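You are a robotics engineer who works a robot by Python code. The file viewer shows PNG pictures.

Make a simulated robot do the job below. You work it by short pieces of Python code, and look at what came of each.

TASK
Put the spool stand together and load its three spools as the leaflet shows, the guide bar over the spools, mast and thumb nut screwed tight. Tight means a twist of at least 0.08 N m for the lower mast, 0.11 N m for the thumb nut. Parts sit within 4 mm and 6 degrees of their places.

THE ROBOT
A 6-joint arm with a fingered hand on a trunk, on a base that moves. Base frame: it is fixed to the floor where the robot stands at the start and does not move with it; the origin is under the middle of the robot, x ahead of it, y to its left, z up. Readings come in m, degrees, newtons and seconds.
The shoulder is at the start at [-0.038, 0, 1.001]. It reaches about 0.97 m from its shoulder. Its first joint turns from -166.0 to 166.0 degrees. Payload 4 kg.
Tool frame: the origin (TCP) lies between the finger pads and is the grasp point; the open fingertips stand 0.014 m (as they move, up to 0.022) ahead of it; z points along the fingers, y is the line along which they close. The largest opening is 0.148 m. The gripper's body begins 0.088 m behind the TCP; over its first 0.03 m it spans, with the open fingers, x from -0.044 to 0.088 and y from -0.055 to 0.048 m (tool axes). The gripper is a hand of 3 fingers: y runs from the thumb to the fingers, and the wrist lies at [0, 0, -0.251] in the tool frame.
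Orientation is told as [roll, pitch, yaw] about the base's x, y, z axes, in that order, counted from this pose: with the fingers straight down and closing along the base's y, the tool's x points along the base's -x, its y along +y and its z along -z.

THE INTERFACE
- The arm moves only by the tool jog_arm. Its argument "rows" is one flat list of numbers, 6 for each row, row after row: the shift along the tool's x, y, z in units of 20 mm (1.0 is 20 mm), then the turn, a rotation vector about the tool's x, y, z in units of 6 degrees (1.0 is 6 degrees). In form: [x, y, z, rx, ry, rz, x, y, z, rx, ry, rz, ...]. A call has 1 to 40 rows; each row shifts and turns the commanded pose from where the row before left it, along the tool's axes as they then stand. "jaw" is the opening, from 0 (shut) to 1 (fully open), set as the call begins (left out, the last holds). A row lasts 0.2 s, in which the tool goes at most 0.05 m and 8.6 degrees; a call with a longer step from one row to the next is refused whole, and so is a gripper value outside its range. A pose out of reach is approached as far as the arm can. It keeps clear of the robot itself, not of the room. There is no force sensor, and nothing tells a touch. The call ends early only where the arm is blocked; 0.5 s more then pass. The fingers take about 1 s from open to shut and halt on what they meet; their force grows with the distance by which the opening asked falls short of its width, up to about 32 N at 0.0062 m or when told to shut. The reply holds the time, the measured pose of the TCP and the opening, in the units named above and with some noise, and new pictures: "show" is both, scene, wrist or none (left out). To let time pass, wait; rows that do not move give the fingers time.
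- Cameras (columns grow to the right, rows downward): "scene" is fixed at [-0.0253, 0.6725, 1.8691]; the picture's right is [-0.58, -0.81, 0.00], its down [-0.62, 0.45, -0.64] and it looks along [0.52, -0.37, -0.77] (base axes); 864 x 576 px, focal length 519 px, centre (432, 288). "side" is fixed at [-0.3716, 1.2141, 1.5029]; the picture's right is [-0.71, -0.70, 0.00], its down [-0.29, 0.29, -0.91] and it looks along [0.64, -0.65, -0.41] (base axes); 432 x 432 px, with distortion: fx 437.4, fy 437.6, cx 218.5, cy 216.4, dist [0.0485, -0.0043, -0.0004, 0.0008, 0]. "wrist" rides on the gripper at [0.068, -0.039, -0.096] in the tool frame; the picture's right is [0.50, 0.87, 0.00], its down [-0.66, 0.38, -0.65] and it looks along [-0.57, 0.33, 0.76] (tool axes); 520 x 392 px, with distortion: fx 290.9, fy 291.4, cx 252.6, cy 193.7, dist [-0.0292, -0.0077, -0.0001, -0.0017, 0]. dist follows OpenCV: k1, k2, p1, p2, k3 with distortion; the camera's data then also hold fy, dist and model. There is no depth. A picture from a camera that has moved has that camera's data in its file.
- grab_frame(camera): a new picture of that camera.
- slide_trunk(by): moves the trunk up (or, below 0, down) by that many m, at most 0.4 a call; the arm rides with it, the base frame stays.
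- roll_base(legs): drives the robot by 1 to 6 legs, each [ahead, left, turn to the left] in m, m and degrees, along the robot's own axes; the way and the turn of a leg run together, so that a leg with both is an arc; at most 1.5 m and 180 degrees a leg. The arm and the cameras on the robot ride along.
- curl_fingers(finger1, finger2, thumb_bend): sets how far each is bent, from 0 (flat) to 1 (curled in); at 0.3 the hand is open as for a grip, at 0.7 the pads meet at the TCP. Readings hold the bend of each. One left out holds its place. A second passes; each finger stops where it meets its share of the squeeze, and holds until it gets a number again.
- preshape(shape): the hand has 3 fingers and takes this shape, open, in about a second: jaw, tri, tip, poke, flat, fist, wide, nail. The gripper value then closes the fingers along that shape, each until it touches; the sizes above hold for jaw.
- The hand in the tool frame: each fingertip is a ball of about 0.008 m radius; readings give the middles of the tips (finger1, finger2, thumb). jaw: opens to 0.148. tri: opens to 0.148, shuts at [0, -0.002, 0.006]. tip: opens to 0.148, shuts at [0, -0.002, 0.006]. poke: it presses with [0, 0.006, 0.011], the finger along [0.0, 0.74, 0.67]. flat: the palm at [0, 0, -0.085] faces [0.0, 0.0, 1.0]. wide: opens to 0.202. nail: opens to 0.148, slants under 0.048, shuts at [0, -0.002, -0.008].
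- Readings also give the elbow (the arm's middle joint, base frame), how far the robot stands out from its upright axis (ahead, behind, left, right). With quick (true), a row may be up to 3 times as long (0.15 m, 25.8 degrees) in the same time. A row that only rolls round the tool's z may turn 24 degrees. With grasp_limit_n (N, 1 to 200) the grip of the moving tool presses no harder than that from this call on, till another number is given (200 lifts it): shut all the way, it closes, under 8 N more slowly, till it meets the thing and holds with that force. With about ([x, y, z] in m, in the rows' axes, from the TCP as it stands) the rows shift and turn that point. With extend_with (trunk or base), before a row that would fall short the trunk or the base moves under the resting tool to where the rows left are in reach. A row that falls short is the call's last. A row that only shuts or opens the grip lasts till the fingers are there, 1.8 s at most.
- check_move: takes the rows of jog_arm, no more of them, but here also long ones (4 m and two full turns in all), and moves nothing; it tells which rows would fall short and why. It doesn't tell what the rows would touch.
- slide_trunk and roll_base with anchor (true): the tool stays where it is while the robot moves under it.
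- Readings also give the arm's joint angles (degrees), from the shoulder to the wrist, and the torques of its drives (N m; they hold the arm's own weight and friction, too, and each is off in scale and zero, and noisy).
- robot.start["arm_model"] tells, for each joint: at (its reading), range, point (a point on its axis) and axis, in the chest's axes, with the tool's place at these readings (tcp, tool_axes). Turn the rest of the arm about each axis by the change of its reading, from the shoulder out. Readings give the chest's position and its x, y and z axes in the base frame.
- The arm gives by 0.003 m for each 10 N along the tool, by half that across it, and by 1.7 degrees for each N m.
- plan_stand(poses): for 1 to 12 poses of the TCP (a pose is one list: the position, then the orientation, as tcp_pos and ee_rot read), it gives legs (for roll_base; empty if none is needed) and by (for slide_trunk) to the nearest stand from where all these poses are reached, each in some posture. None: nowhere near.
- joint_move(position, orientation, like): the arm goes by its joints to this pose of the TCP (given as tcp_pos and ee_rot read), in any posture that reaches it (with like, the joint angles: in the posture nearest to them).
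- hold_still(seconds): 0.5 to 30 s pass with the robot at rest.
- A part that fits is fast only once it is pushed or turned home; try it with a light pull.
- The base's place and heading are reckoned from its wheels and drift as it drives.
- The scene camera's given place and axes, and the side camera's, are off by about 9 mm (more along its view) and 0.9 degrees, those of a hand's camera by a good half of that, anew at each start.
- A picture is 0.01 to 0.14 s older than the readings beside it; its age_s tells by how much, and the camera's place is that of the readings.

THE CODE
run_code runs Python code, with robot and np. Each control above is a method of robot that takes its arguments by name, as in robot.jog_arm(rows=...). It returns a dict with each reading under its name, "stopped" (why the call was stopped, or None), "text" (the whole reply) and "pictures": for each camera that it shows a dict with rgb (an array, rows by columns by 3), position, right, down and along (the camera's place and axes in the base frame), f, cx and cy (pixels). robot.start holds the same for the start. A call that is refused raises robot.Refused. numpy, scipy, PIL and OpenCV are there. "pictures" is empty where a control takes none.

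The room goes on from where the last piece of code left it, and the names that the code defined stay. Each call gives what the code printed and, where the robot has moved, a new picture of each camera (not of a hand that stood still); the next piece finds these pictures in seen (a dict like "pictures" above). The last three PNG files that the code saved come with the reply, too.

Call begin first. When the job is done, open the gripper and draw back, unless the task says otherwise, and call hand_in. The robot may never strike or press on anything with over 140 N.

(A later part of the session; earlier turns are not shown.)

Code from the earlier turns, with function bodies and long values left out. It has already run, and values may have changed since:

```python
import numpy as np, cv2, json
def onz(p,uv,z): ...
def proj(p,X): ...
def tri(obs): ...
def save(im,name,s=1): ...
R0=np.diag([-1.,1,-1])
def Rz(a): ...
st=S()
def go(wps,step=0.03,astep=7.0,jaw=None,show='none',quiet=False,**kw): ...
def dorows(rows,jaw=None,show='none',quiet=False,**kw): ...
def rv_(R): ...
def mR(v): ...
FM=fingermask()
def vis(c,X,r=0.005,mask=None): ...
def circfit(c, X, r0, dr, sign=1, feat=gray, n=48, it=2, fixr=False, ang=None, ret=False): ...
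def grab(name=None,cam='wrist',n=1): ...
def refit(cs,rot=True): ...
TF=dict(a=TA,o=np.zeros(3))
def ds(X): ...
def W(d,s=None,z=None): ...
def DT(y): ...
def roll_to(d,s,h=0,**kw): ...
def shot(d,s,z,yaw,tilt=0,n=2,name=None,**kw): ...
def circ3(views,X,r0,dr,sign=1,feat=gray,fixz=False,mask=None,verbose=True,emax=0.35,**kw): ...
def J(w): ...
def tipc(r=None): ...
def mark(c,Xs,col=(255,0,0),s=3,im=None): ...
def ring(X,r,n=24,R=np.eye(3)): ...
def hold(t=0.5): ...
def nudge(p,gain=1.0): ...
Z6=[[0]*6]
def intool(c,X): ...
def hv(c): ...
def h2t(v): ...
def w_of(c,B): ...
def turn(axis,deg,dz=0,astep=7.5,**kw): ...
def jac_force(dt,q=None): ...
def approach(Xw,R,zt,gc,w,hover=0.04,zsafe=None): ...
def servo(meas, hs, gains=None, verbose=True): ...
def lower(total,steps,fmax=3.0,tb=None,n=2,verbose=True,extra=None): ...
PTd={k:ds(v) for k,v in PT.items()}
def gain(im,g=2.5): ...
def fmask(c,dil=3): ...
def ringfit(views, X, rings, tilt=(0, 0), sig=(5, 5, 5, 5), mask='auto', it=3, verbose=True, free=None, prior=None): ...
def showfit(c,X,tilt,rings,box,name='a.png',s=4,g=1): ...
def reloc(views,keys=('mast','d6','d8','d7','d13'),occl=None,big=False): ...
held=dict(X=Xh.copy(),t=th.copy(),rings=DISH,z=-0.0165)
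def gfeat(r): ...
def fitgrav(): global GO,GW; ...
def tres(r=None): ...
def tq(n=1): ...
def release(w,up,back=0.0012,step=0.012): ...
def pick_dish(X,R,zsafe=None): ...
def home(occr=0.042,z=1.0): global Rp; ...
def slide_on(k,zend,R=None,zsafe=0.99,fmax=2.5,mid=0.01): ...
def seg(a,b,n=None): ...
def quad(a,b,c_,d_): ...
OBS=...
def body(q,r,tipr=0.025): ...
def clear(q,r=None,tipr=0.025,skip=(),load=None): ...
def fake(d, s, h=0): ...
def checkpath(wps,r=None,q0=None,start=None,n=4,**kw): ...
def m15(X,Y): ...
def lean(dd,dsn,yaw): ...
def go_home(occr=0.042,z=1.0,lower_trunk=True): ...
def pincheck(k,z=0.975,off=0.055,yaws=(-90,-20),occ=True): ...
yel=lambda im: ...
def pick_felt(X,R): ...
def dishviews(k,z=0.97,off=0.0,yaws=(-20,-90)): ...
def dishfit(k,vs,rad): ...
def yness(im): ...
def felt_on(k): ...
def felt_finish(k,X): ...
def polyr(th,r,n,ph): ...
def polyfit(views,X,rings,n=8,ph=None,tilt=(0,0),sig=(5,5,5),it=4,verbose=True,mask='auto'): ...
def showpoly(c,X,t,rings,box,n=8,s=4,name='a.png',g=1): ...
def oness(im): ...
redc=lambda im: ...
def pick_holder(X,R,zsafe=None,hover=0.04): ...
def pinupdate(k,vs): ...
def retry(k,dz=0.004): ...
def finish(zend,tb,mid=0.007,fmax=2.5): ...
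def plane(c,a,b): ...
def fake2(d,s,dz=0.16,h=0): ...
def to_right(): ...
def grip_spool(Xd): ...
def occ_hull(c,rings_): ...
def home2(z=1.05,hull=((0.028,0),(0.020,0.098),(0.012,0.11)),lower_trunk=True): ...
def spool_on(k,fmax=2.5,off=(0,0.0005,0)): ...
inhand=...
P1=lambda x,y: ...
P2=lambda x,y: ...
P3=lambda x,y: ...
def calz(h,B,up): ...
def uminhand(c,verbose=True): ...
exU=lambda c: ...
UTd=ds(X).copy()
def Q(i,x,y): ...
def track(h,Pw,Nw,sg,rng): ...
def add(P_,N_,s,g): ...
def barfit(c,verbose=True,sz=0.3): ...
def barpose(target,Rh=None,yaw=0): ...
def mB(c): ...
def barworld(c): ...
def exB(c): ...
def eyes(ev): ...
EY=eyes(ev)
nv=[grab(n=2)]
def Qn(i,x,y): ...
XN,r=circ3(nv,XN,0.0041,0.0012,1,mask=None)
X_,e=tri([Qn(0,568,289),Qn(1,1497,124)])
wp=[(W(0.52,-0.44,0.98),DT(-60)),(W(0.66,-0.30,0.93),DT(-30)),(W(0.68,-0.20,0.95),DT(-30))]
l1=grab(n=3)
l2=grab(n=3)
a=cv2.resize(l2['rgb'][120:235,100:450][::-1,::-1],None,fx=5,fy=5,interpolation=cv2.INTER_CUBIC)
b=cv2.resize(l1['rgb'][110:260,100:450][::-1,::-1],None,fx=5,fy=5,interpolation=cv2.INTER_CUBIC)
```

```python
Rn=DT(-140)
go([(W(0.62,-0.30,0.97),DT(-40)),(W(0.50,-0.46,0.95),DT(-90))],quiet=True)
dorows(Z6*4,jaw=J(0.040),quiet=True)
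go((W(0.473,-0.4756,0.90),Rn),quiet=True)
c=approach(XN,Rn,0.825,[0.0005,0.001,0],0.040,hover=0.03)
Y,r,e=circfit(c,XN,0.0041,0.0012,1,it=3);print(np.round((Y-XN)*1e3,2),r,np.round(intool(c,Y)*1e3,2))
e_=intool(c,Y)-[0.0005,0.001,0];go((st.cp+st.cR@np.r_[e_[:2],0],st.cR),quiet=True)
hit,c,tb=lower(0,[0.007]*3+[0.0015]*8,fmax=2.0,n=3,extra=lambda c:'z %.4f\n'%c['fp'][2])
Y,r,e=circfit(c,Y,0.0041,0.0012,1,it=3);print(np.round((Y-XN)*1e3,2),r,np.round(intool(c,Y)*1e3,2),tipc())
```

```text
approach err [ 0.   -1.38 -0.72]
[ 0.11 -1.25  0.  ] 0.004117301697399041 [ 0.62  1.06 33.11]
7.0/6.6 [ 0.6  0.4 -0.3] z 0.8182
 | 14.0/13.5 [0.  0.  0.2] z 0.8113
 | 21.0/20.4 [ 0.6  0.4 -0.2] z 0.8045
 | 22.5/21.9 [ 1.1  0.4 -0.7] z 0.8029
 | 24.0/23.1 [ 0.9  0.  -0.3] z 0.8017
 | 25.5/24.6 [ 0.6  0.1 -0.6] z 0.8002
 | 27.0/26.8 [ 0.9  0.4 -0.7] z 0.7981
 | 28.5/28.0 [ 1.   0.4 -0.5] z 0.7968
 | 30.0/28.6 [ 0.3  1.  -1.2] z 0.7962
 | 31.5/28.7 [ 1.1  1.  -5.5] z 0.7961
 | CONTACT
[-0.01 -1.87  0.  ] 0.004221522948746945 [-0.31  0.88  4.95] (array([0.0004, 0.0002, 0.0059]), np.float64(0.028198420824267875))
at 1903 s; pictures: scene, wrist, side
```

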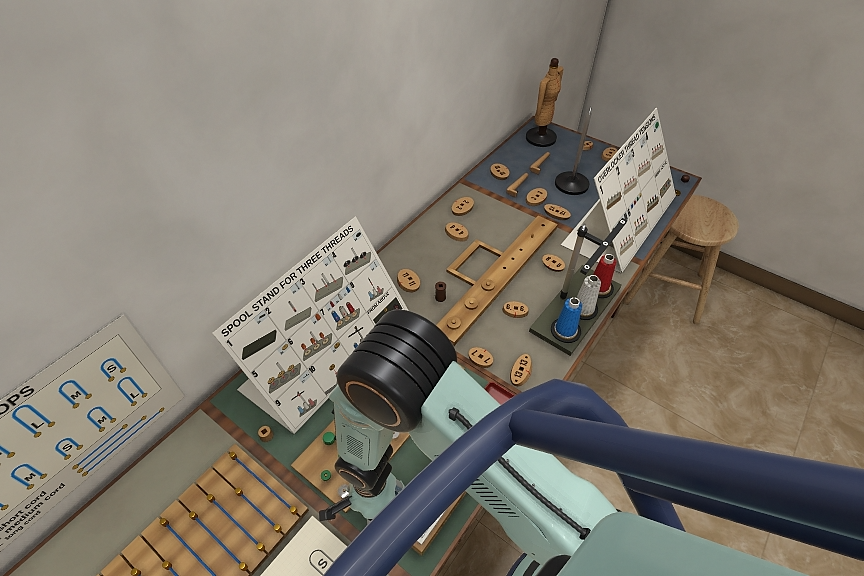

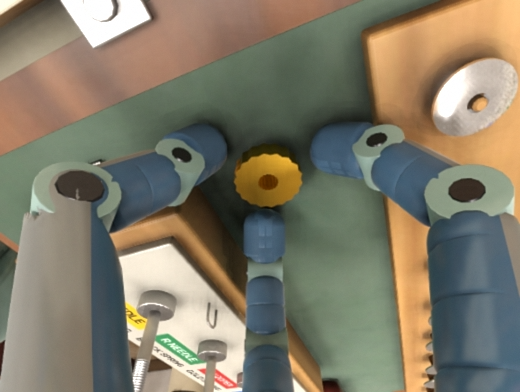

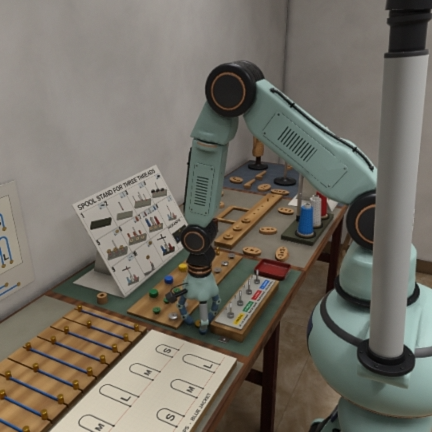

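```python
go((st.cp+[0,0,0.0018]+st.cR@np.array([-0.0005,0,0]),st.cR),quiet=True);print(np.round(jac_force(tq(3)-tb)[:3],1),grab()['fp'][2])
dorows(Z6*4,jaw=0.0,grasp_limit_n=10,quiet=True);g0=grab(n=2);print(st.r['opening'],tipc(),np.round(jac_force(tq(3)-tb)[:3],1))
def yel(im): im=im.astype(float);return (im[...,0]+0.3*im[...,1]-1.6*im[...,2])/(im.sum(-1)+60)*200
NUT=[(0.0041,0,'all',1,0.0012),(0.0141,0,('far',100),-1,0.0015,yel),(0.0141,-0.01,('near',35),-1,0.0015,yel)]
B=R0.T@intool(g0,np.r_[Y[:2],0.7912]);print(B)
held.update(X=B.copy(),t=np.zeros(2),rings=NUT,z=B[2],poly=False,mask=None);inhand(g0,True,0.3)
go((st.cp+[0,0,0.02],st.cR),step=0.004,quiet=True);hold(1);g1=grab(n=3);inhand(g1,True,0.5);print(st.r['opening'])
a=showfit(hv(g0),held['X'],held['t'],NUT,(130,225,210,325),None,s=8);b=showfit(hv(g1),held['X'],held['t'],NUT,(130,225,210,325),None,s=8);save(np.hstack([a,b]),'e.png')
```

```text
[ 1.2 -0.3 -2.7] 0.7957763806175566
0.0251 (array([-0.0001,  0.0005,  0.0053]), np.float64(0.019761475517429624)) [ 0.8  0.4 -0.3]
[-0.0003  0.0016 -0.0046]
fit [ 2.88  2.57 -7.4  -4.88 -3.69] [(0, 48, np.float64(0.12), np.float64(0.14)), (1, 40, np.float64(0.13), np.float64(0.39)), (2, 40, np.float64(-0.17), np.float64(0.3))]
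fit [ 2.73  2.37 -7.13 -5.88 -3.5 ] [(0, 48, np.float64(0.05), np.float64(0.15)), (1, 40, np.float64(0.17), np.float64(0.36)), (2, 40, np.float64(-0.15), np.float64(0.19))]
0.0249
at 1910 s; pictures: scene, wrist, side, e.png
```

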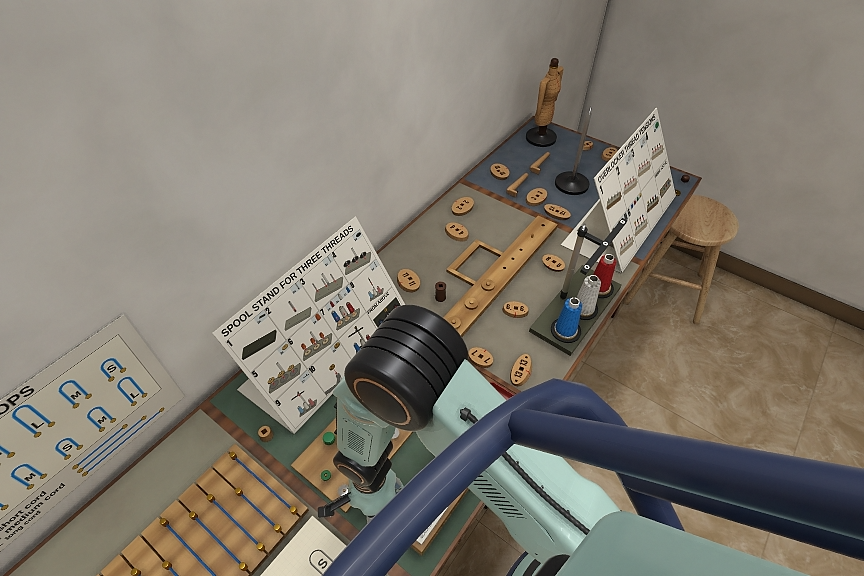

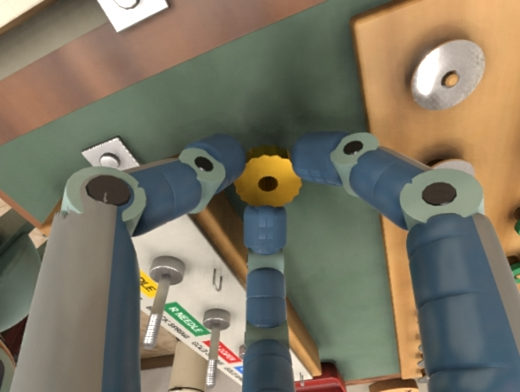

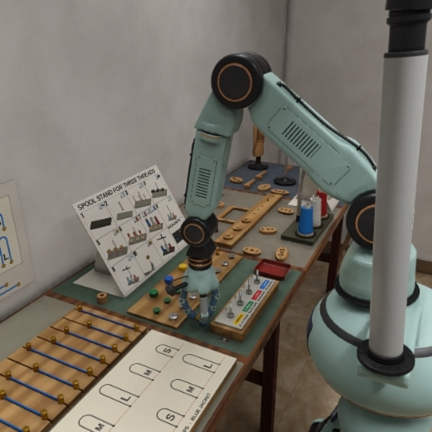

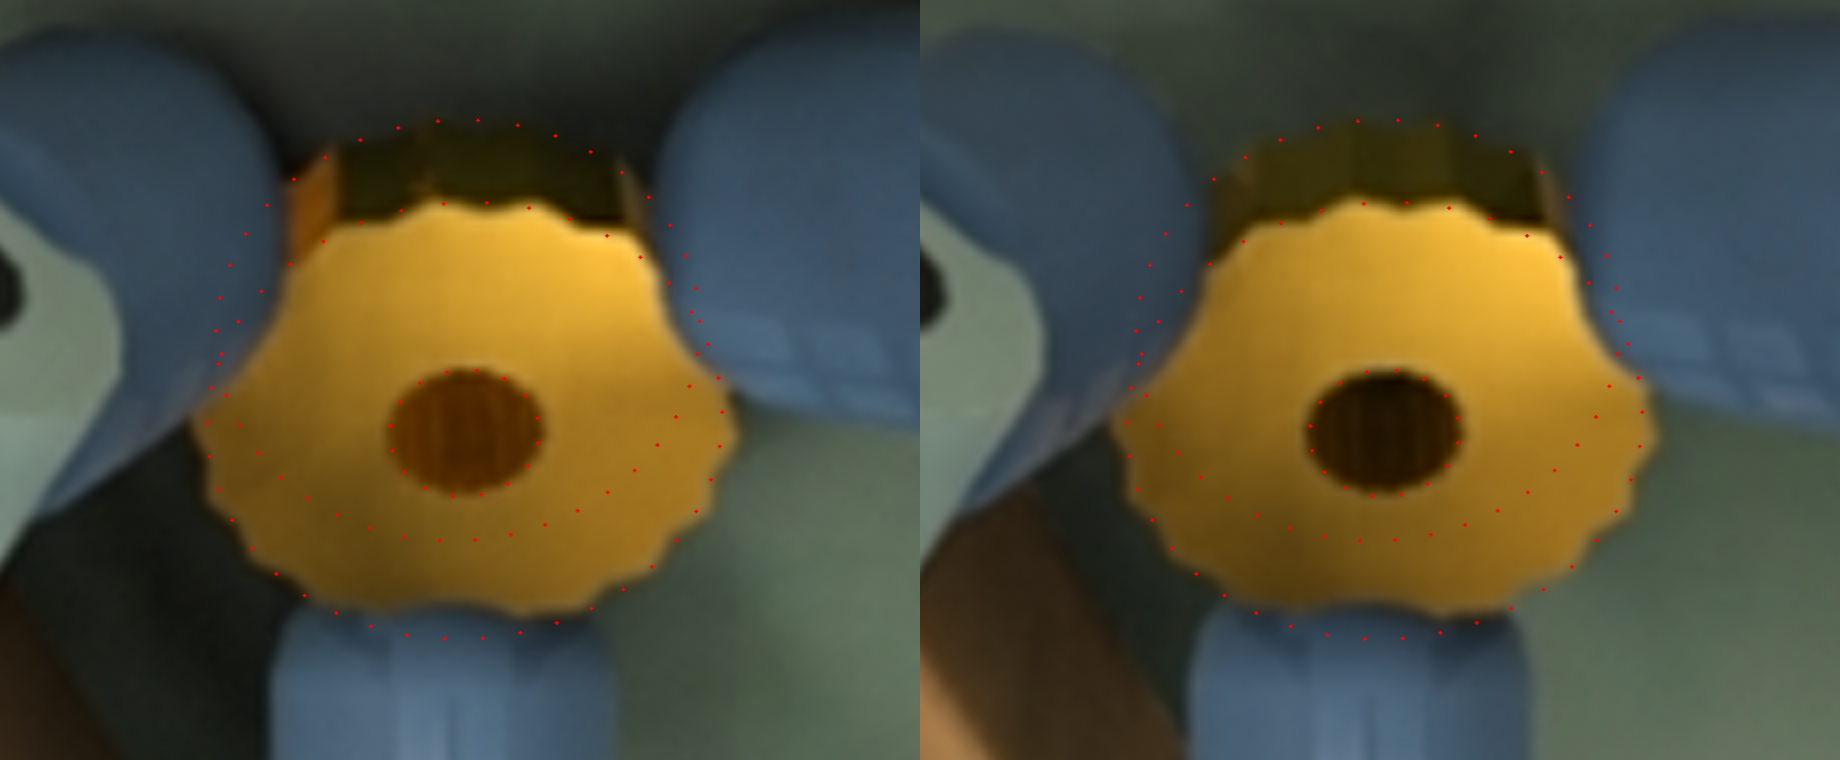

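```python
NUT=[(0.0042,0,'all',1,0.0012)]
ims=[]
for nm,cc in (('pre',c),('grip',g0),('lift',g1)):
    h=hv(cc);z=0.7912-(c if nm=='pre' else g0)['fp'][2]
    X,r,e=circfit(h,np.array([0.0003,0.001,z]),0.0042,0.0012,1,it=3);print(nm,np.round(X*1e3,2),round(r*1e3,2),round(e,3))
    X2,t2=ringfit(h,X,NUT,sig=(5,0.01,20),mask=None)
    ims.append(gain(mark(h,np.vstack([ring(X,0.0042,8),ring(X,0.0146,36),ring(X-[0,0,0.01],0.0146,36)]),s=7),1.5)[130*7:225*7,220*7:315*7])
save(np.hstack(ims),'e.png');XNh=X.copy()
print(np.degrees(R0.T@(g0['fR'].T@[0,0,1]))[:2])
```

```text
pre [ 0.29  0.86 -4.92] 4.22 0.041
fit [ 0.29  0.86 -4.92 -1.07  0.02] [(0, 48, np.float64(-0.0), np.float64(0.07))]
grip [ 0.85  1.16 -4.55] 4.22 0.038
fit [ 0.85  1.16 -4.55 -1.08 -0.06] [(0, 48, np.float64(0.0), np.float64(0.06))]
lift [ 0.87  1.09 -4.55] 4.2 0.031
fit [ 0.87  1.1  -4.55 -0.54  0.75] [(0, 48, np.float64(0.01), np.float64(0.04))]
[-0.1896 -0.0118]
at 1910 s; pictures: e.png
```

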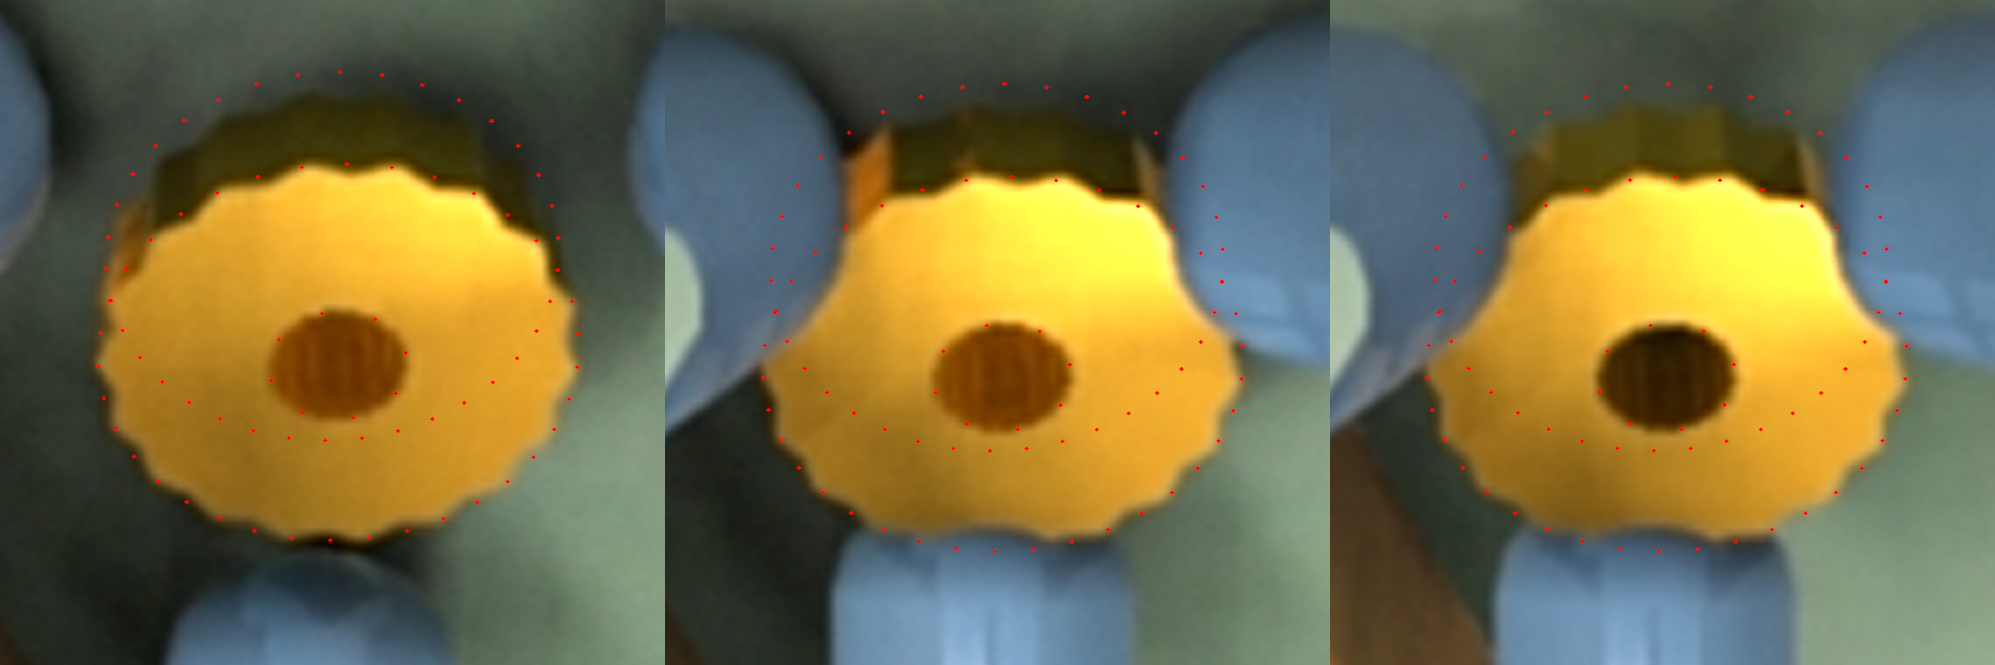

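```python
held.update(X=XNh.copy(),t=np.zeros(2),rings=NUT,z=XNh[2],poly=False,mask=None)
go([(W(0.473,-0.476,0.92),Rn),(W(0.48,-0.43,1.18),DT(-60))],step=0.025,quiet=True)
roll_to(0.115,0.22);print(np.round(ds(st.p),3))
WALL=0.975
rv=[shot(0.46,0.237,1.16,-30),shot(0.46,0.237,1.16,-100)]
ims=[]
for c in rv:
    u,v=proj(c,W(UTd)).astype(int);print(u,v)
    ims.append(mark(c,np.vstack([ring(W(UTd),0.003,8)]+[ring(W(EY[k]),0.0054,8) for k in ('hL','hM','hR')]),s=2))
save(np.hstack(ims),'e.png')
```

```text
base (array([0.1106, 0.2156]), np.float64(0.42597237403529675)) None ['robot x, y, heading: [0.1748, -0.175, 18.8]', 'stands out: [0.437, 0.26, 0.344, 0.26]']
[0.49  0.209 1.179]
262 86
253 92
at 1924 s; pictures: scene, wrist, side
```

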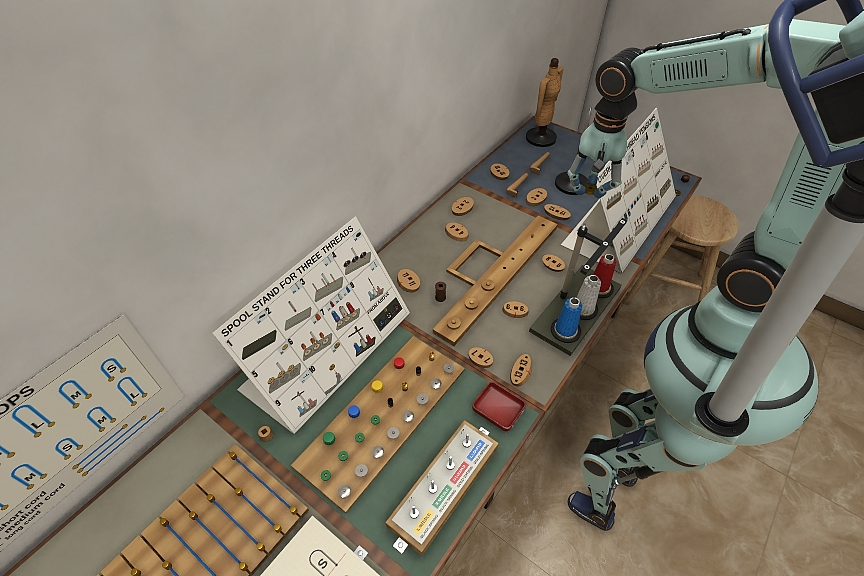

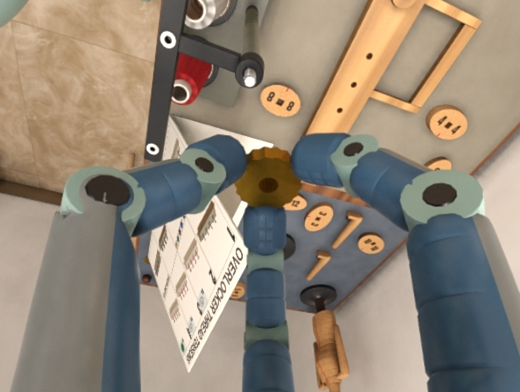

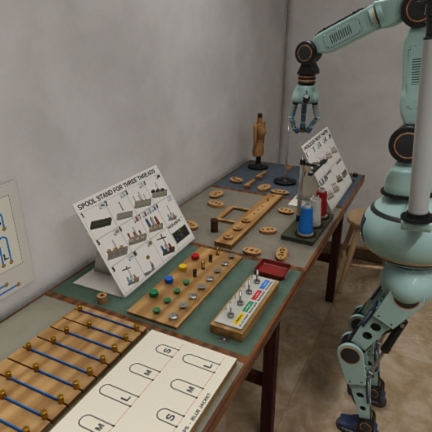

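```python
Y=onz(rv[1],np.array([250.,81.]),1.0645);sh=Y-W(UTd);print(sh*1e3);TF['o']=TF['o']+np.r_[sh[:2],0] if len(TF['o'])==3 else TF['o']+sh[:2]
print(W(UTd)-Y)
vs=[]
for y in (-100,-170,-235,-130,-30,60):
    vs.append(shot(UTd[0],UTd[1],1.115,y,n=2))
refit(vs,rot=True)
X,r=circ3(vs,W(UTd),0.003,0.0015,1,mask=np.zeros_like(FM));AX=X.copy()
ims=[]
for c in vs:
    u,v=proj(c,X).astype(int);ims.append(mark(c,np.vstack([ring(X,0.003,8),ring(X-[0,0,0.0155],0.01,12)]),s=6)[(v-45)*6:(v+25)*6,(u-25)*6:(u+25)*6])
    print(np.round((circfit(c,X,0.003,0.0012,1,it=3)[0]-X)*1e3,2),end=' ');inhand(c,True)
save(np.hstack(ims),'e.png')
```

```text
[-6.7872  4.5826  0.0096]
[ 0.  0. -0.]
refit [-0.1614 -0.1542  1.507 ] [ 0.0155  0.0441 -0.1081]
circ [0.4539 0.2375 1.0642] r [2.82 2.89 2.35 2.84 2.9  2.93] res [0.11 0.26 0.67 0.23 0.39 0.42]
[0.03 0.11 0.  ] fit [ 1.35  1.74 -4.55 -0.28  0.59] [(0, 48, np.float64(0.01), np.float64(0.1))]
[ 0.01 -0.29  0.  ] fit [ 1.21  1.91 -4.55 -0.34  1.35] [(0, 48, np.float64(-0.03), np.float64(0.11))]
[0.3  0.59 0.  ] fit [ 1.23  1.67 -4.55 -0.94  0.42] [(0, 48, np.float64(-0.01), np.float64(0.08))]
[ 0.19 -0.15  0.  ] fit [ 1.11  1.76 -4.55 -0.66  2.1 ] [(0, 48, np.float64(-0.01), np.float64(0.12))]
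[-0.17 -0.38  0.  ] fit [ 1.24  1.74 -4.55 -0.89  1.46] [(0, 48, np.float64(-0.0), np.float64(0.08))]
[-0.41  0.05  0.  ] fit [ 1.22  1.76 -4.55 -0.74  0.9 ] [(0, 48, np.float64(0.01), np.float64(0.09))]
at 1938 s; pictures: scene, wrist, side, e.png
```

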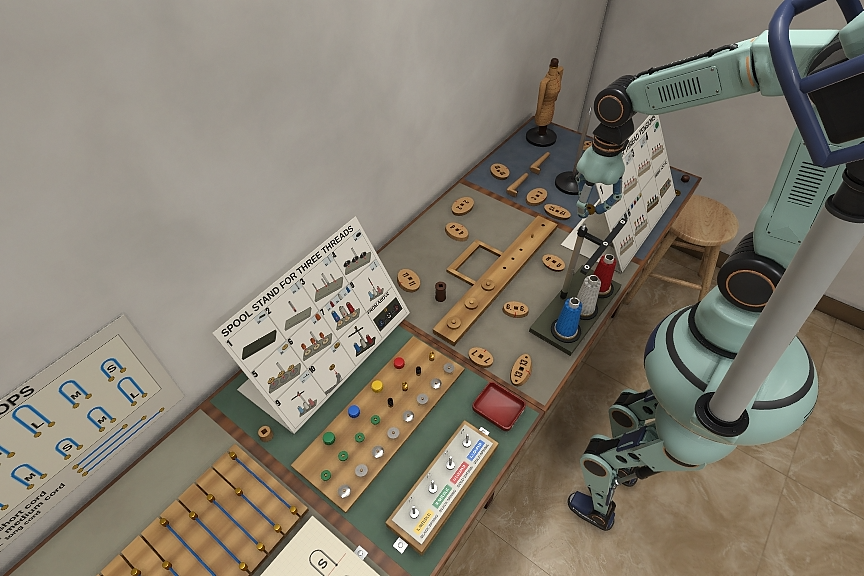

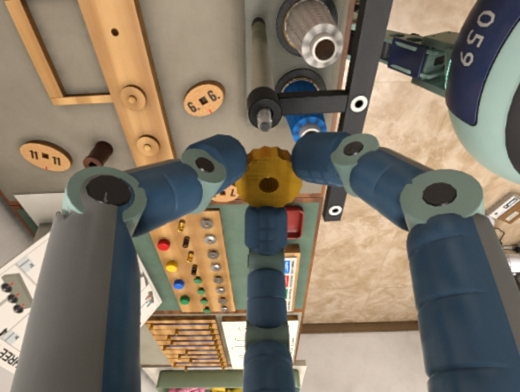

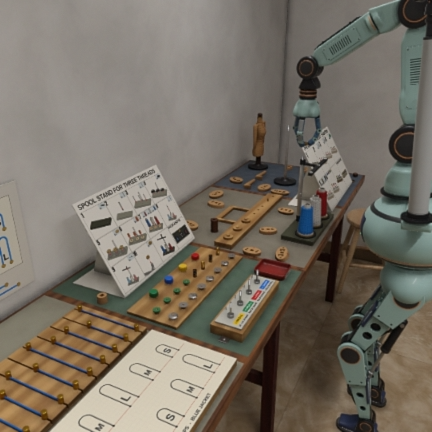

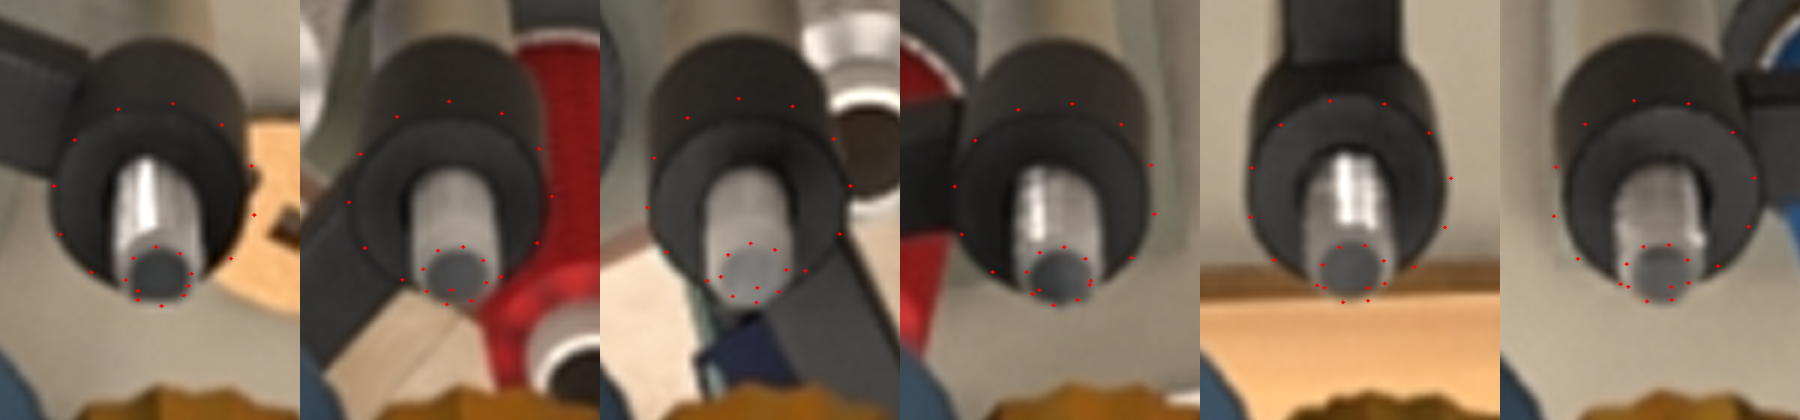

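```python
print(tipc())
T_=AX+[-0.0002,0,0]
def mN(c):
    held['t']=np.zeros(2);X=circfit(hv(c),np.r_[held['X'][:2],held['z']],0.0042,0.0012,1,it=3,fixr=True)[0];held['X']=X;return w_of(c,X-[0,0,0.010]),T_
c=grab(n=2);R=DT(62);p=T_+[0,0,0.016]-R@h2t(held['X']-[0,0,0.01]);go((p,R),step=0.008,quiet=True);hold()
c=grab(n=2);st.cR=mR(0.6*rv_(c['fR']@st.cR.T))@st.cR;go((p,R),quiet=True);hold()
c,Bw,Tw=servo(mN,[0.010,0.007,0.005,0.003]);print(np.degrees(rv_(c['fR']@R.T)))
exN=lambda c:'%s\n'%np.round((w_of(c,held['X']-[0,0,0.01])-T_)*1e3,1)
hit,c,tb=lower(0,[0.001]*14,fmax=2.0,extra=exN,n=3)
save(gain(cv2.resize(c['rgb'][120:235,210:325],None,fx=7,fy=7,interpolation=cv2.INTER_CUBIC),1.5),'e.png')
```

```text
(array([-0.0003,  0.0005,  0.0053]), np.float64(0.01934462101127646))
diff [  0.64   0.2  -16.56] | diff [-1.    0.08 -9.39] | diff [ 0.3   0.03 -7.68] | diff [ 0.45 -0.34 -4.19] | final diff [ 0.61  0.45 -3.3 ]
[0.0334 0.0761 0.1652]
1.0/1.2 [-0.4  0.3 -0.2] [-0.8  0.2  2.1]
 | 2.0/2.2 [-0.1  0.2  0.3] [0.8 0.2 1.1]
 | 3.0/3.2 [-0.3 -0.  -0.2] [0.4 0.3 0.1]
 | 4.0/4.5 [ 0.4  0.3 -0.1] [-0.2 -0.5 -1.2]
 | 5.0/4.9 [-0.1 -0.2 -0.8] [ 0.   0.  -1.6]
 | 6.0/6.0 [ 0.3 -0.7 -0.6] [-0.1  0.3 -2.7]
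 | 7.0/7.2 [-0.1 -0.8 -0.1] [ 0.1  0.4 -3.9]
 | 8.0/7.2 [ 0.5 -0.1 -0.1] [ 0.1  0.4 -3.9]
 | 9.0/9.0 [-0.4 -0.4 -0.5] [ 0.2  0.1 -5.7]
 | 10.0/10.5 [ 0.3 -0.4 -0.4] [-0.   0.3 -7.2]
 | 11.0/11.5 [ 0.1  0.  -0.3] [-0.2 -0.3 -8.2]
 | 12.0/12.5 [ 0.2 -0.1 -0.4] [ 0.5  0.3 -9.2]
 | 13.0/12.5 [-0.1 -0.7 -0.1] [ 0.5  0.3 -9.2]
 | 14.0/13.6 [ 0.2 -0.6  0.3] [ -0.3  -0.1 -10.3]
 |
at 1967 s; pictures: scene, wrist, side, e.png
```

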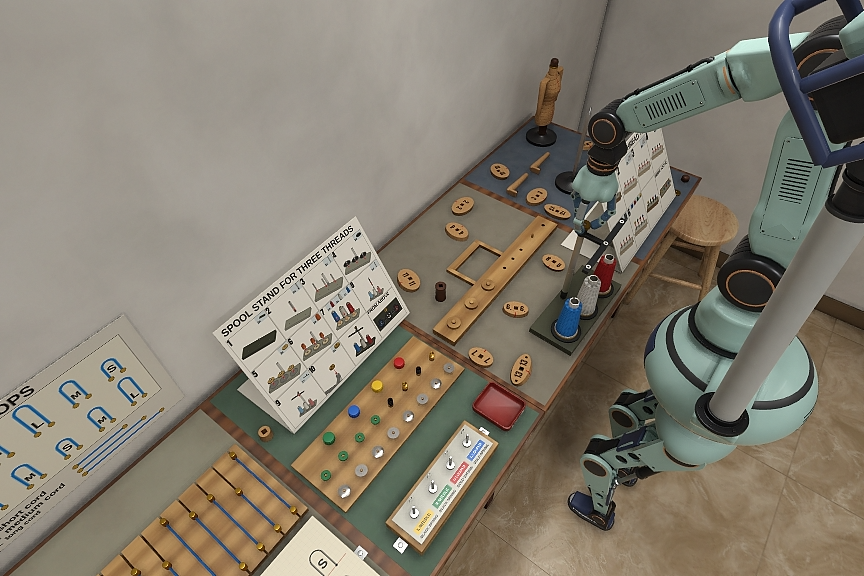

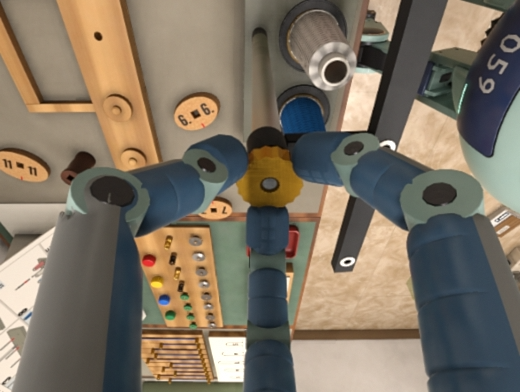

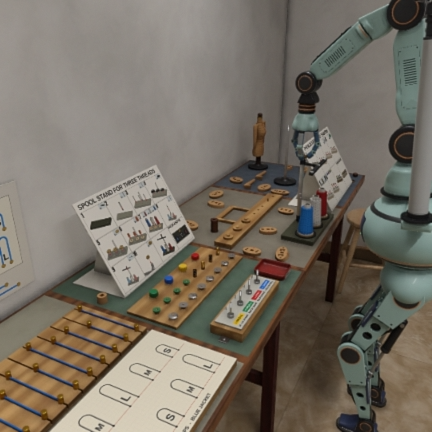

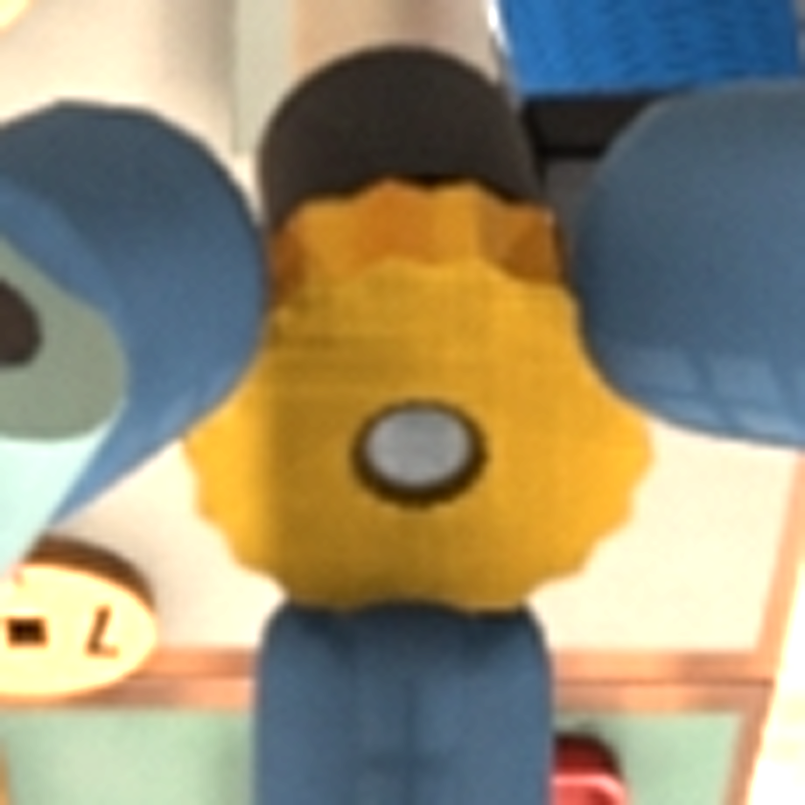

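```python
hit,c,tb=lower(0,[0.0008]*9,fmax=2.0,extra=exN,n=3,tb=tb)
print(tq(6))
save(gain(cv2.resize(c['rgb'][120:235,210:325],None,fx=7,fy=7,interpolation=cv2.INTER_CUBIC),1.5),'e.png')
```

```text
0.8/0.2 [-0.2 -0.4 -3. ] [ -0.1  -0.1 -10.5]
 | CONTACT
[ 0.0586  0.7176  0.2083  0.4118 -0.0385 -0.0064  0.0048]
at 1972 s; pictures: scene, wrist, side, e.png
```

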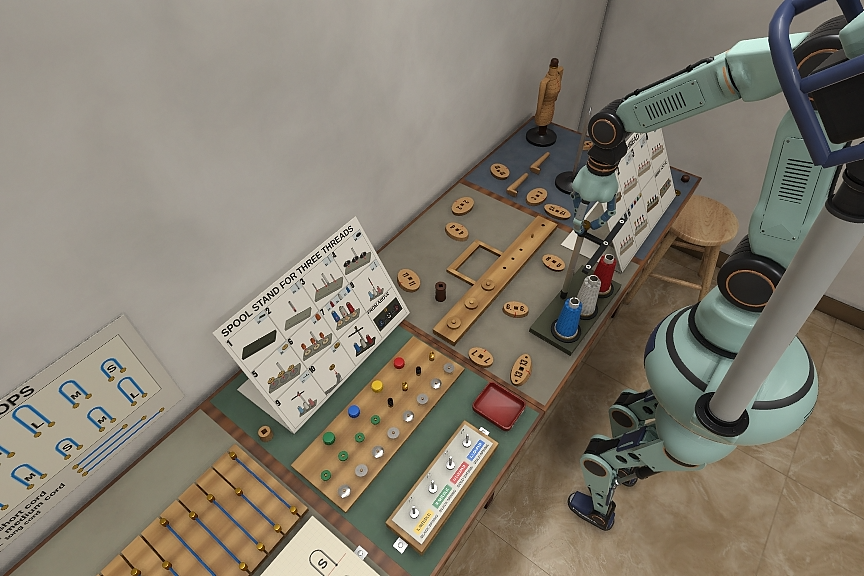

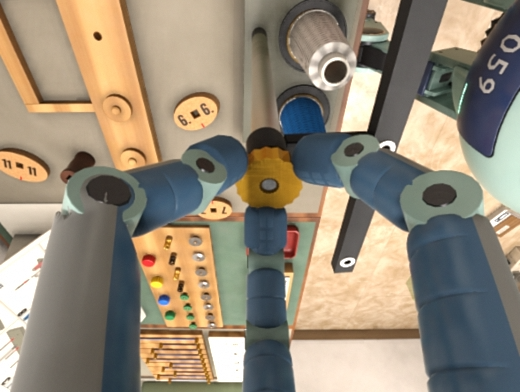

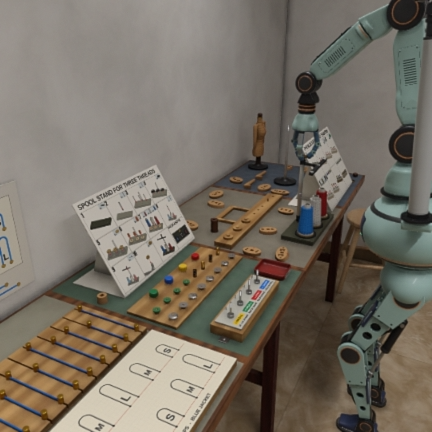

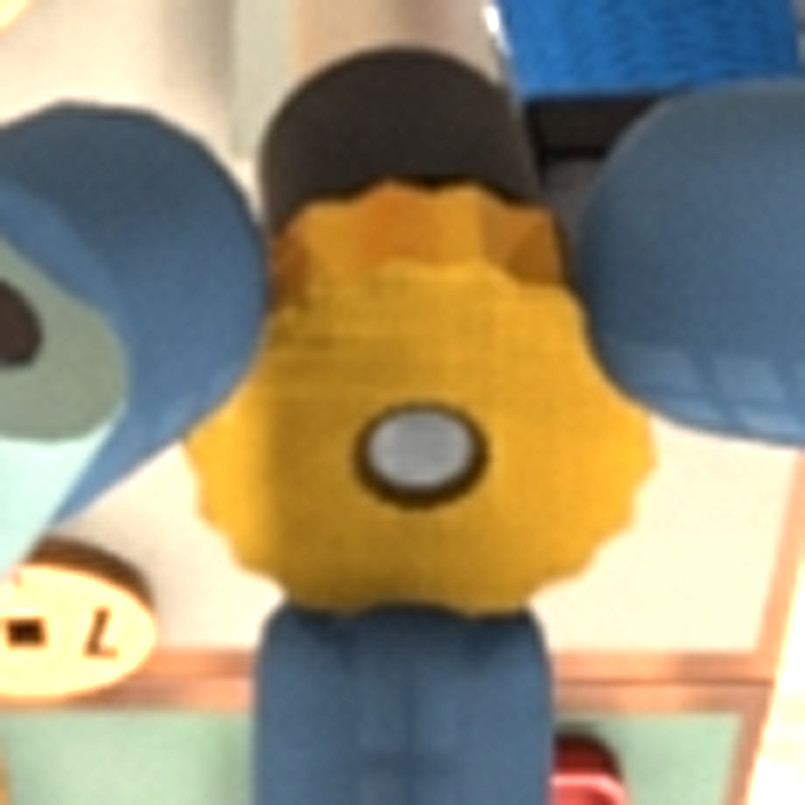

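```python
t7=tq(8)[6];print('t7',t7)
def baryaw(c,ax=None):
    ax=AX if ax is None else ax;out=[]
    m=fmask(c,2)
    for k,off in (('L',(-0.0594,-0.092)),('M',(-0.0594,0)),('R',(-0.0594,0.092))):
        v=Rz(TF['a']+BY[0])@np.array([off[0],-off[1],0]);X=np.r_[ax[:2],BY[1]]+v
        if not vis(c,X,0.006,None): continue
        Y,r,e=circfit(c,X,0.0054,0.0035,-1,it=4)
        if e>0.12 or abs(r-0.0053)>0.0004: continue
        a=np.degrees(np.arctan2(*(Y-ax)[1::-1])-np.arctan2(v[1],v[0]));a=(a+180)%360-180+BY[0]
        out.append((k,round(float(a),1),round(float(np.linalg.norm((Y-ax)[:2])-np.linalg.norm(v))*1e3,1)))
    return out
BY=[0.5,1.038]
def nturn(y,ymin=-240,step=30,pitch=0.00125,lim=0.05,tb=None,ftarget=-1.5):
    while y-step>=ymin-1e-6:
        turn(AXc,-step,dz=-pitch*step/360);y-=step;t=tq(2)
        if abs(t[6]-t7)>lim*0.6: t=tq(6)
        F=jac_force(t-tb)[:3];c=grab()
        print(y,'t7 %.3f'%(t[6]-t7),'F',np.round(F,1),'z %.4f'%c['fp'][2],np.round((c['fp']+c['fR']@GCn-AX)[:2]*1e3,1),baryaw(c))
        if abs(t[6]-t7)>lim: return y,True
        if F[2]>ftarget+1.5: go((st.cp-[0,0,0.0004],st.cR),quiet=True)
        if F[2]<ftarget-2.5: go((st.cp+[0,0,0.0004],st.cR),quiet=True)
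    return y,False
GCn=h2t(held['X']);AXc=st.cp+st.cR@GCn;print(np.round((AXc-AX)*1e3,1))
y,tight=nturn(62,tb=tb)
```

```text
t7 0.0014986038558167424
[ 0.1 -0.1 -1.6]
32 t7 -0.005 F [-0.5 -0.4 -3.1] z 1.0681 [0.6 0.1] [('M', 3.7, -0.7)]
2 t7 0.005 F [-1.3 -0.1 -3.2] z 1.0679 [0.1 0.5] [('M', 2.8, -0.0)]
-28 t7 0.025 F [-1.2  0.8 -3.2] z 1.0679 [0.2 0.6] []
-58 t7 -0.037 F [-0.1  0.5 -1.3] z 1.0685 [ 0.4 -0.2] [('M', 2.9, -0.4)]
-88 t7 0.000 F [ 0.4  0.5 -2.7] z 1.0674 [ 0.6 -0.2] [('M', 2.3, -0.9)]
-118 t7 -0.015 F [ 1.6  2.9 -0.6] z 1.0679 [0.6 0.3] [('M', 2.3, -1.3)]
-148 t7 0.000 F [ 1.1  0.4 -0.6] z 1.0676 [ 0.2 -0. ] []
-178 t7 -0.000 F [ 1.7  1.2 -0.8] z 1.0679 [ 0.3 -0.5] [('M', 3.4, -1.1)]
-208 t7 -0.010 F [-0.4  0.3 -0.2] z 1.0674 [-0.8 -0. ] []
-238 t7 -0.005 F [ 1.6 -0.8 -0.2] z 1.0676 [-0.1 -0.4] [('M', 3.9, -0.8)]
at 1995 s; pictures: scene, wrist, side
```

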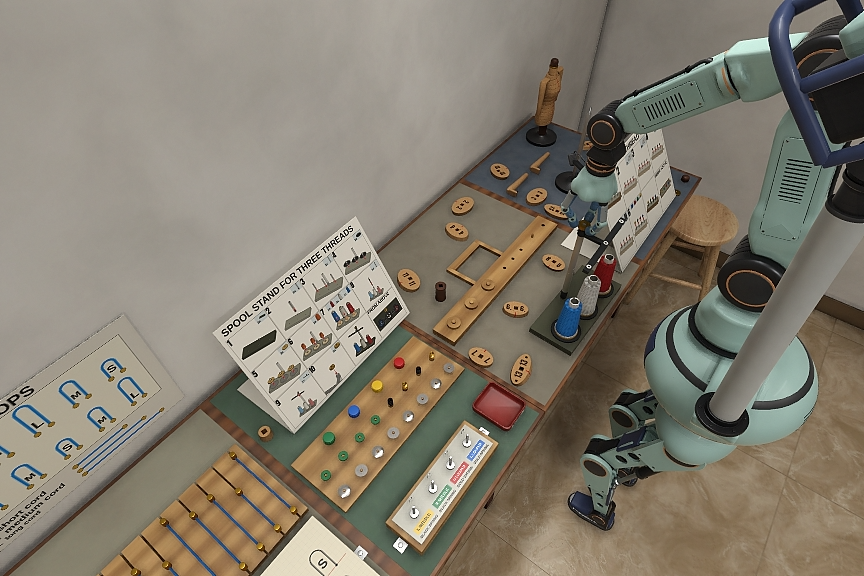

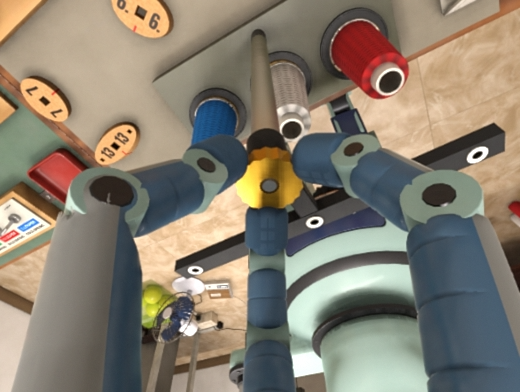

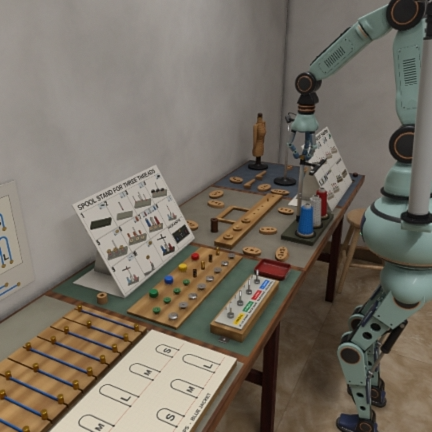

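```python
release(0.042,1.10,back=0,step=0.008)
def survey():
    ev=[shot(0.43,0.237,1.13,-190),shot(0.41,0.22,1.13,-100),shot(0.43,0.237,1.14,-30),shot(0.40,0.20,1.13,-30),shot(0.40,0.27,1.13,-30),shot(0.42,0.26,1.13,40)]
    refit(ev,rot=False);out={}
    for k in ('hL','hM','hR'):
        vv=Rz(TF['a']+BY[0])@np.array([-0.0594,-(PTd[k][1]-0.237),0])
        X,r=circ3(ev,np.r_[AX[:2],1.038]+vv,0.0054,0.003,-1,mask=None,emax=0.15);out[k]=X
    for k in ('hL','hM','hR'):
        X,r=circ3(ev,W(PTd[k][0],PTd[k][1],0.918),0.0093,0.004,1,mask=None,emax=0.15);out['s'+k]=X
    ang=lambda a,b:np.degrees(np.arctan2(ds(b)[0]-ds(a)[0],ds(b)[1]-ds(a)[1]))
    print('bar yaw %.2f spools yaw %.2f'%(ang(out['hL'],out['hR']),ang(out['shL'],out['shR'])))
    for k in ('hL','hM','hR'): print(k,'eye-spool',np.round((ds(out[k])-ds(out['s'+k]))*1e3,1))
    return ev,out
BY[0]=2.5
ev,out=survey()
TFold=dict(o=TF['o'].copy(),a=TF['a'])
reloc(ev,keys=('d6','d8','d7','d13'));print(TF,TFold,ds(AX))
```

```text
refit [0.0944 0.2258 1.0735] [0. 0. 0.]
circ [0.39   0.1494 1.0389] r [5.28 5.47 5.41 5.55] res [0.13 0.44 0.58 0.5 ]
circ [0.3952 0.241  1.0374] r [5.27 5.31 5.35 5.39 5.39 5.33] res [0.31 0.27 0.18 0.7  0.37 0.21]
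circ [0.4004 0.3329 1.0356] r [5.4  5.46 5.38] res [0.07 0.06 0.11]
circ [0.3954 0.1458 0.9187] r [9.03 9.06 9.01] res [0.13 0.68 0.63]
circ [0.394  0.2389 0.9189] r [9.12 9.19 9.14] res [0.13 0.67 0.6 ]
circ [0.3966 0.3292 0.9191] r [9.02 9.1  9.15] res [0.12 0.56 0.46]
bar yaw 3.26 spools yaw 0.38
hL eye-spool [ -5.4   3.6 120.2]
hM eye-spool [  1.2   2.1 118.5]
hR eye-spool [  3.8   3.8 116.5]
reloc [-1.67 -1.04  0.65] ['d6', 'd8', 'd7', 'd13', 'd6', 'd8', 'd7', 'd13', 'd7', 'd13', 'd7', 'd13'] 
reloc [ 0.01 -0.    0.01] ['d6', 'd8', 'd7', 'd13', 'd6', 'd8', 'd7', 'd13', 'd7', 'd13', 'd7', 'd13'] [ 0.4 -0.1  0.5  0.4  0.4 -0.2  0.4 -0.4 -0.7 -0.4 -0.5 -0.  -0.8 -0.5 -0.8 -0.6  0.3  1.3  0.3  0.8 -0.1  0.5 -0.2  0.2]
{'a': np.float64(19.03783161566457), 'o': array([-0.0054, -0.0074,  0.    ])} {'o': array([-0.005 , -0.0007,  0.    ]), 'a': np.float64(18.374027625964704)} [0.4538 0.2366 1.0642]
at 2009 s; pictures: scene, wrist, side
```

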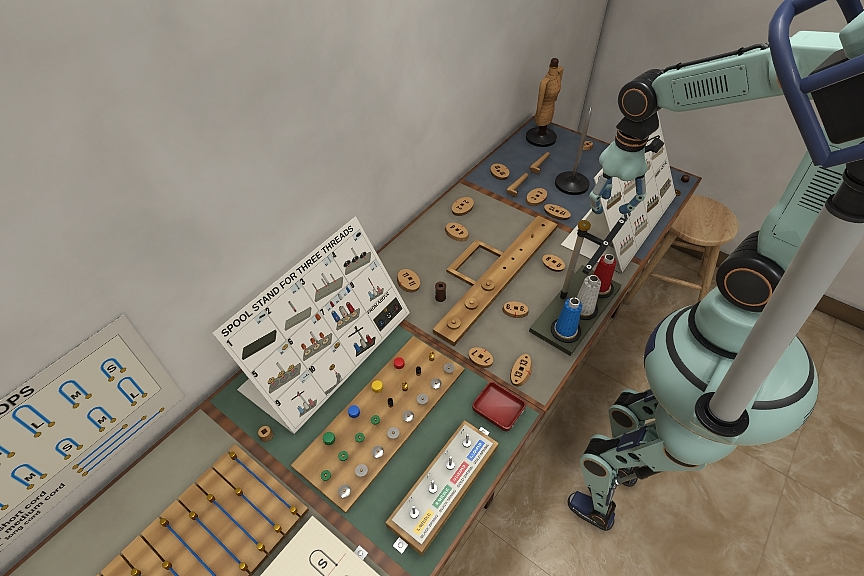

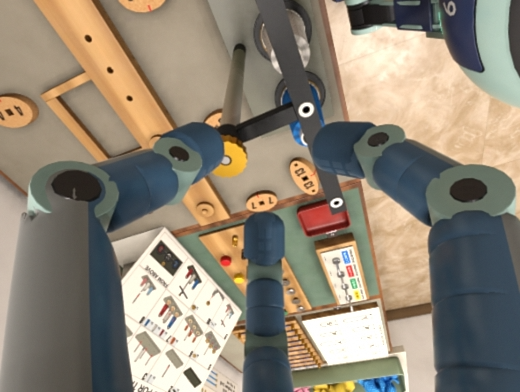

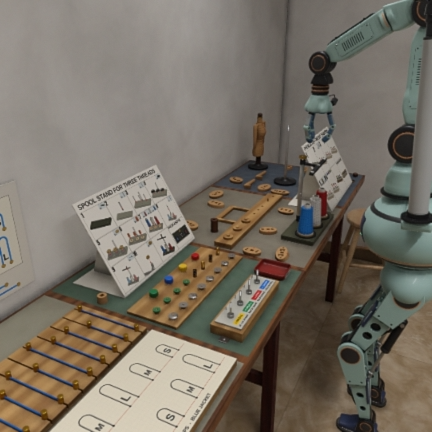

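```python
BY[0]=2.6
NR=[(0.0142,0,('far',110),-1,0.0015,yel),(0.0142,0,('near',45),-1,0.0015)]
def nutz(vs,z0):
    X,t=ringfit(vs,np.r_[AX[:2],z0],NR,sig=(2,3,0.01),mask=None,verbose=False)
    print('nut top z %.4f'%X[2],np.round((X-AX)[:2]*1e3,1));return X
GCg=np.array([0.0,0.0012,0])
def rewind(y0,z,zn):
    vs=[]
    for y in np.linspace(y0,62,max(2,int(np.ceil(abs(62-y0)/75))+1)):
        R=DT(y);go((np.r_[AX[:2],z]-R@GCg,R),quiet=True,astep=8,step=0.01);vs.append(grab())
    refit(vs,rot=False);print([baryaw(c) for c in vs]);return nutz(vs,zn)
go((np.r_[AX[:2],1.10],DT(-80)),quiet=True);go((np.r_[AX[:2],1.10],DT(-230)),quiet=True)
XNn=rewind(-230,1.085,1.063)
def nstroke(zn,grip=10,ymin=-240,step=30,lim=0.05):
    global AXc,GCn,t7
    R=DT(62);p=np.r_[AX[:2],zn+0.0025]-R@GCg
    go((p,R),quiet=True,step=0.008);nudge(p,0.7);tb=tq(5);t7=tb[6]*0.5
    dorows(Z6*3,jaw=0.0,grasp_limit_n=grip,quiet=True);F=jac_force(tq(3)-tb)[:3];print('grip',st.r['opening'],np.round(tipc()[0]*1e3,1),np.round(F,1))
    GCn=GCg.copy();AXc=st.cp+st.cR@GCn
    y,tight=nturn(62,ymin=ymin,step=step,lim=lim,tb=tb,ftarget=-1.0);return y,tight,tb
y,tight,tb=nstroke(XNn[2])
if not tight:
    dorows(Z6*3,jaw=J(0.042),quiet=True);XNn=rewind(y,st.cp[2]+0.004,XNn[2]-0.001)
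```

```text
refit [ 0.3617 -0.4998  0.4568] [0. 0. 0.]
[[('M', 3.3, -0.7)], [], [('M', 3.3, -0.4)], [], [('L', 2.5, 0.7)]]
nut top z 1.0642 [ 0.  -0.1]
grip 0.0245 [0.3 0.3 6.1] [0.9 0.6 1.2]
32 t7 0.006 F [ 1.6 -0.2  0.1] z 1.0663 [-0.3  0.3] [('M', 2.4, -1.2)]
2 t7 -0.014 F [ 0.7 -0.1  1. ] z 1.0662 [-0.4 -0.2] [('M', 3.3, -0.7)]
-28 t7 0.006 F [ 0.5 -0.2  0.2] z 1.0657 [-0.4  0.6] []
-58 t7 -0.006 F [ 0.7 -0.5  0. ] z 1.0658 [-0.1  0.2] [('M', 3.5, -0.7)]
-88 t7 -0.008 F [-0.1 -0.3 -0.1] z 1.0653 [-0.5  0.7] [('M', 2.6, -0.2)]
-118 t7 -0.024 F [-1.8 -1.6  0.8] z 1.0653 [0.1 0.5] [('M', 2.7, -1.0)]
-148 t7 -0.019 F [-1.6  0.   0. ] z 1.0650 [0.4 0. ] []
-178 t7 -0.013 F [-1.3  1.4  0.7] z 1.0652 [0.1 0.5] [('R', 3.8, -3.4)]
-208 t7 0.001 F [-2.5  2.   0. ] z 1.0643 [-0.2 -0.2] []
-238 t7 -0.029 F [ 0.4  1.1 -0.6] z 1.0650 [ 0.3 -1.2] [('M', 4.6, -1.1)]
refit [-0.229   0.5392  0.6793] [0. 0. 0.]
[[('M', 4.1, -0.3)], [('M', 4.6, -0.9)], [('M', 3.5, -0.4)], [], []]
nut top z 1.0624 [-0.4 -0. ]
at 2070 s; pictures: scene, wrist, side
```

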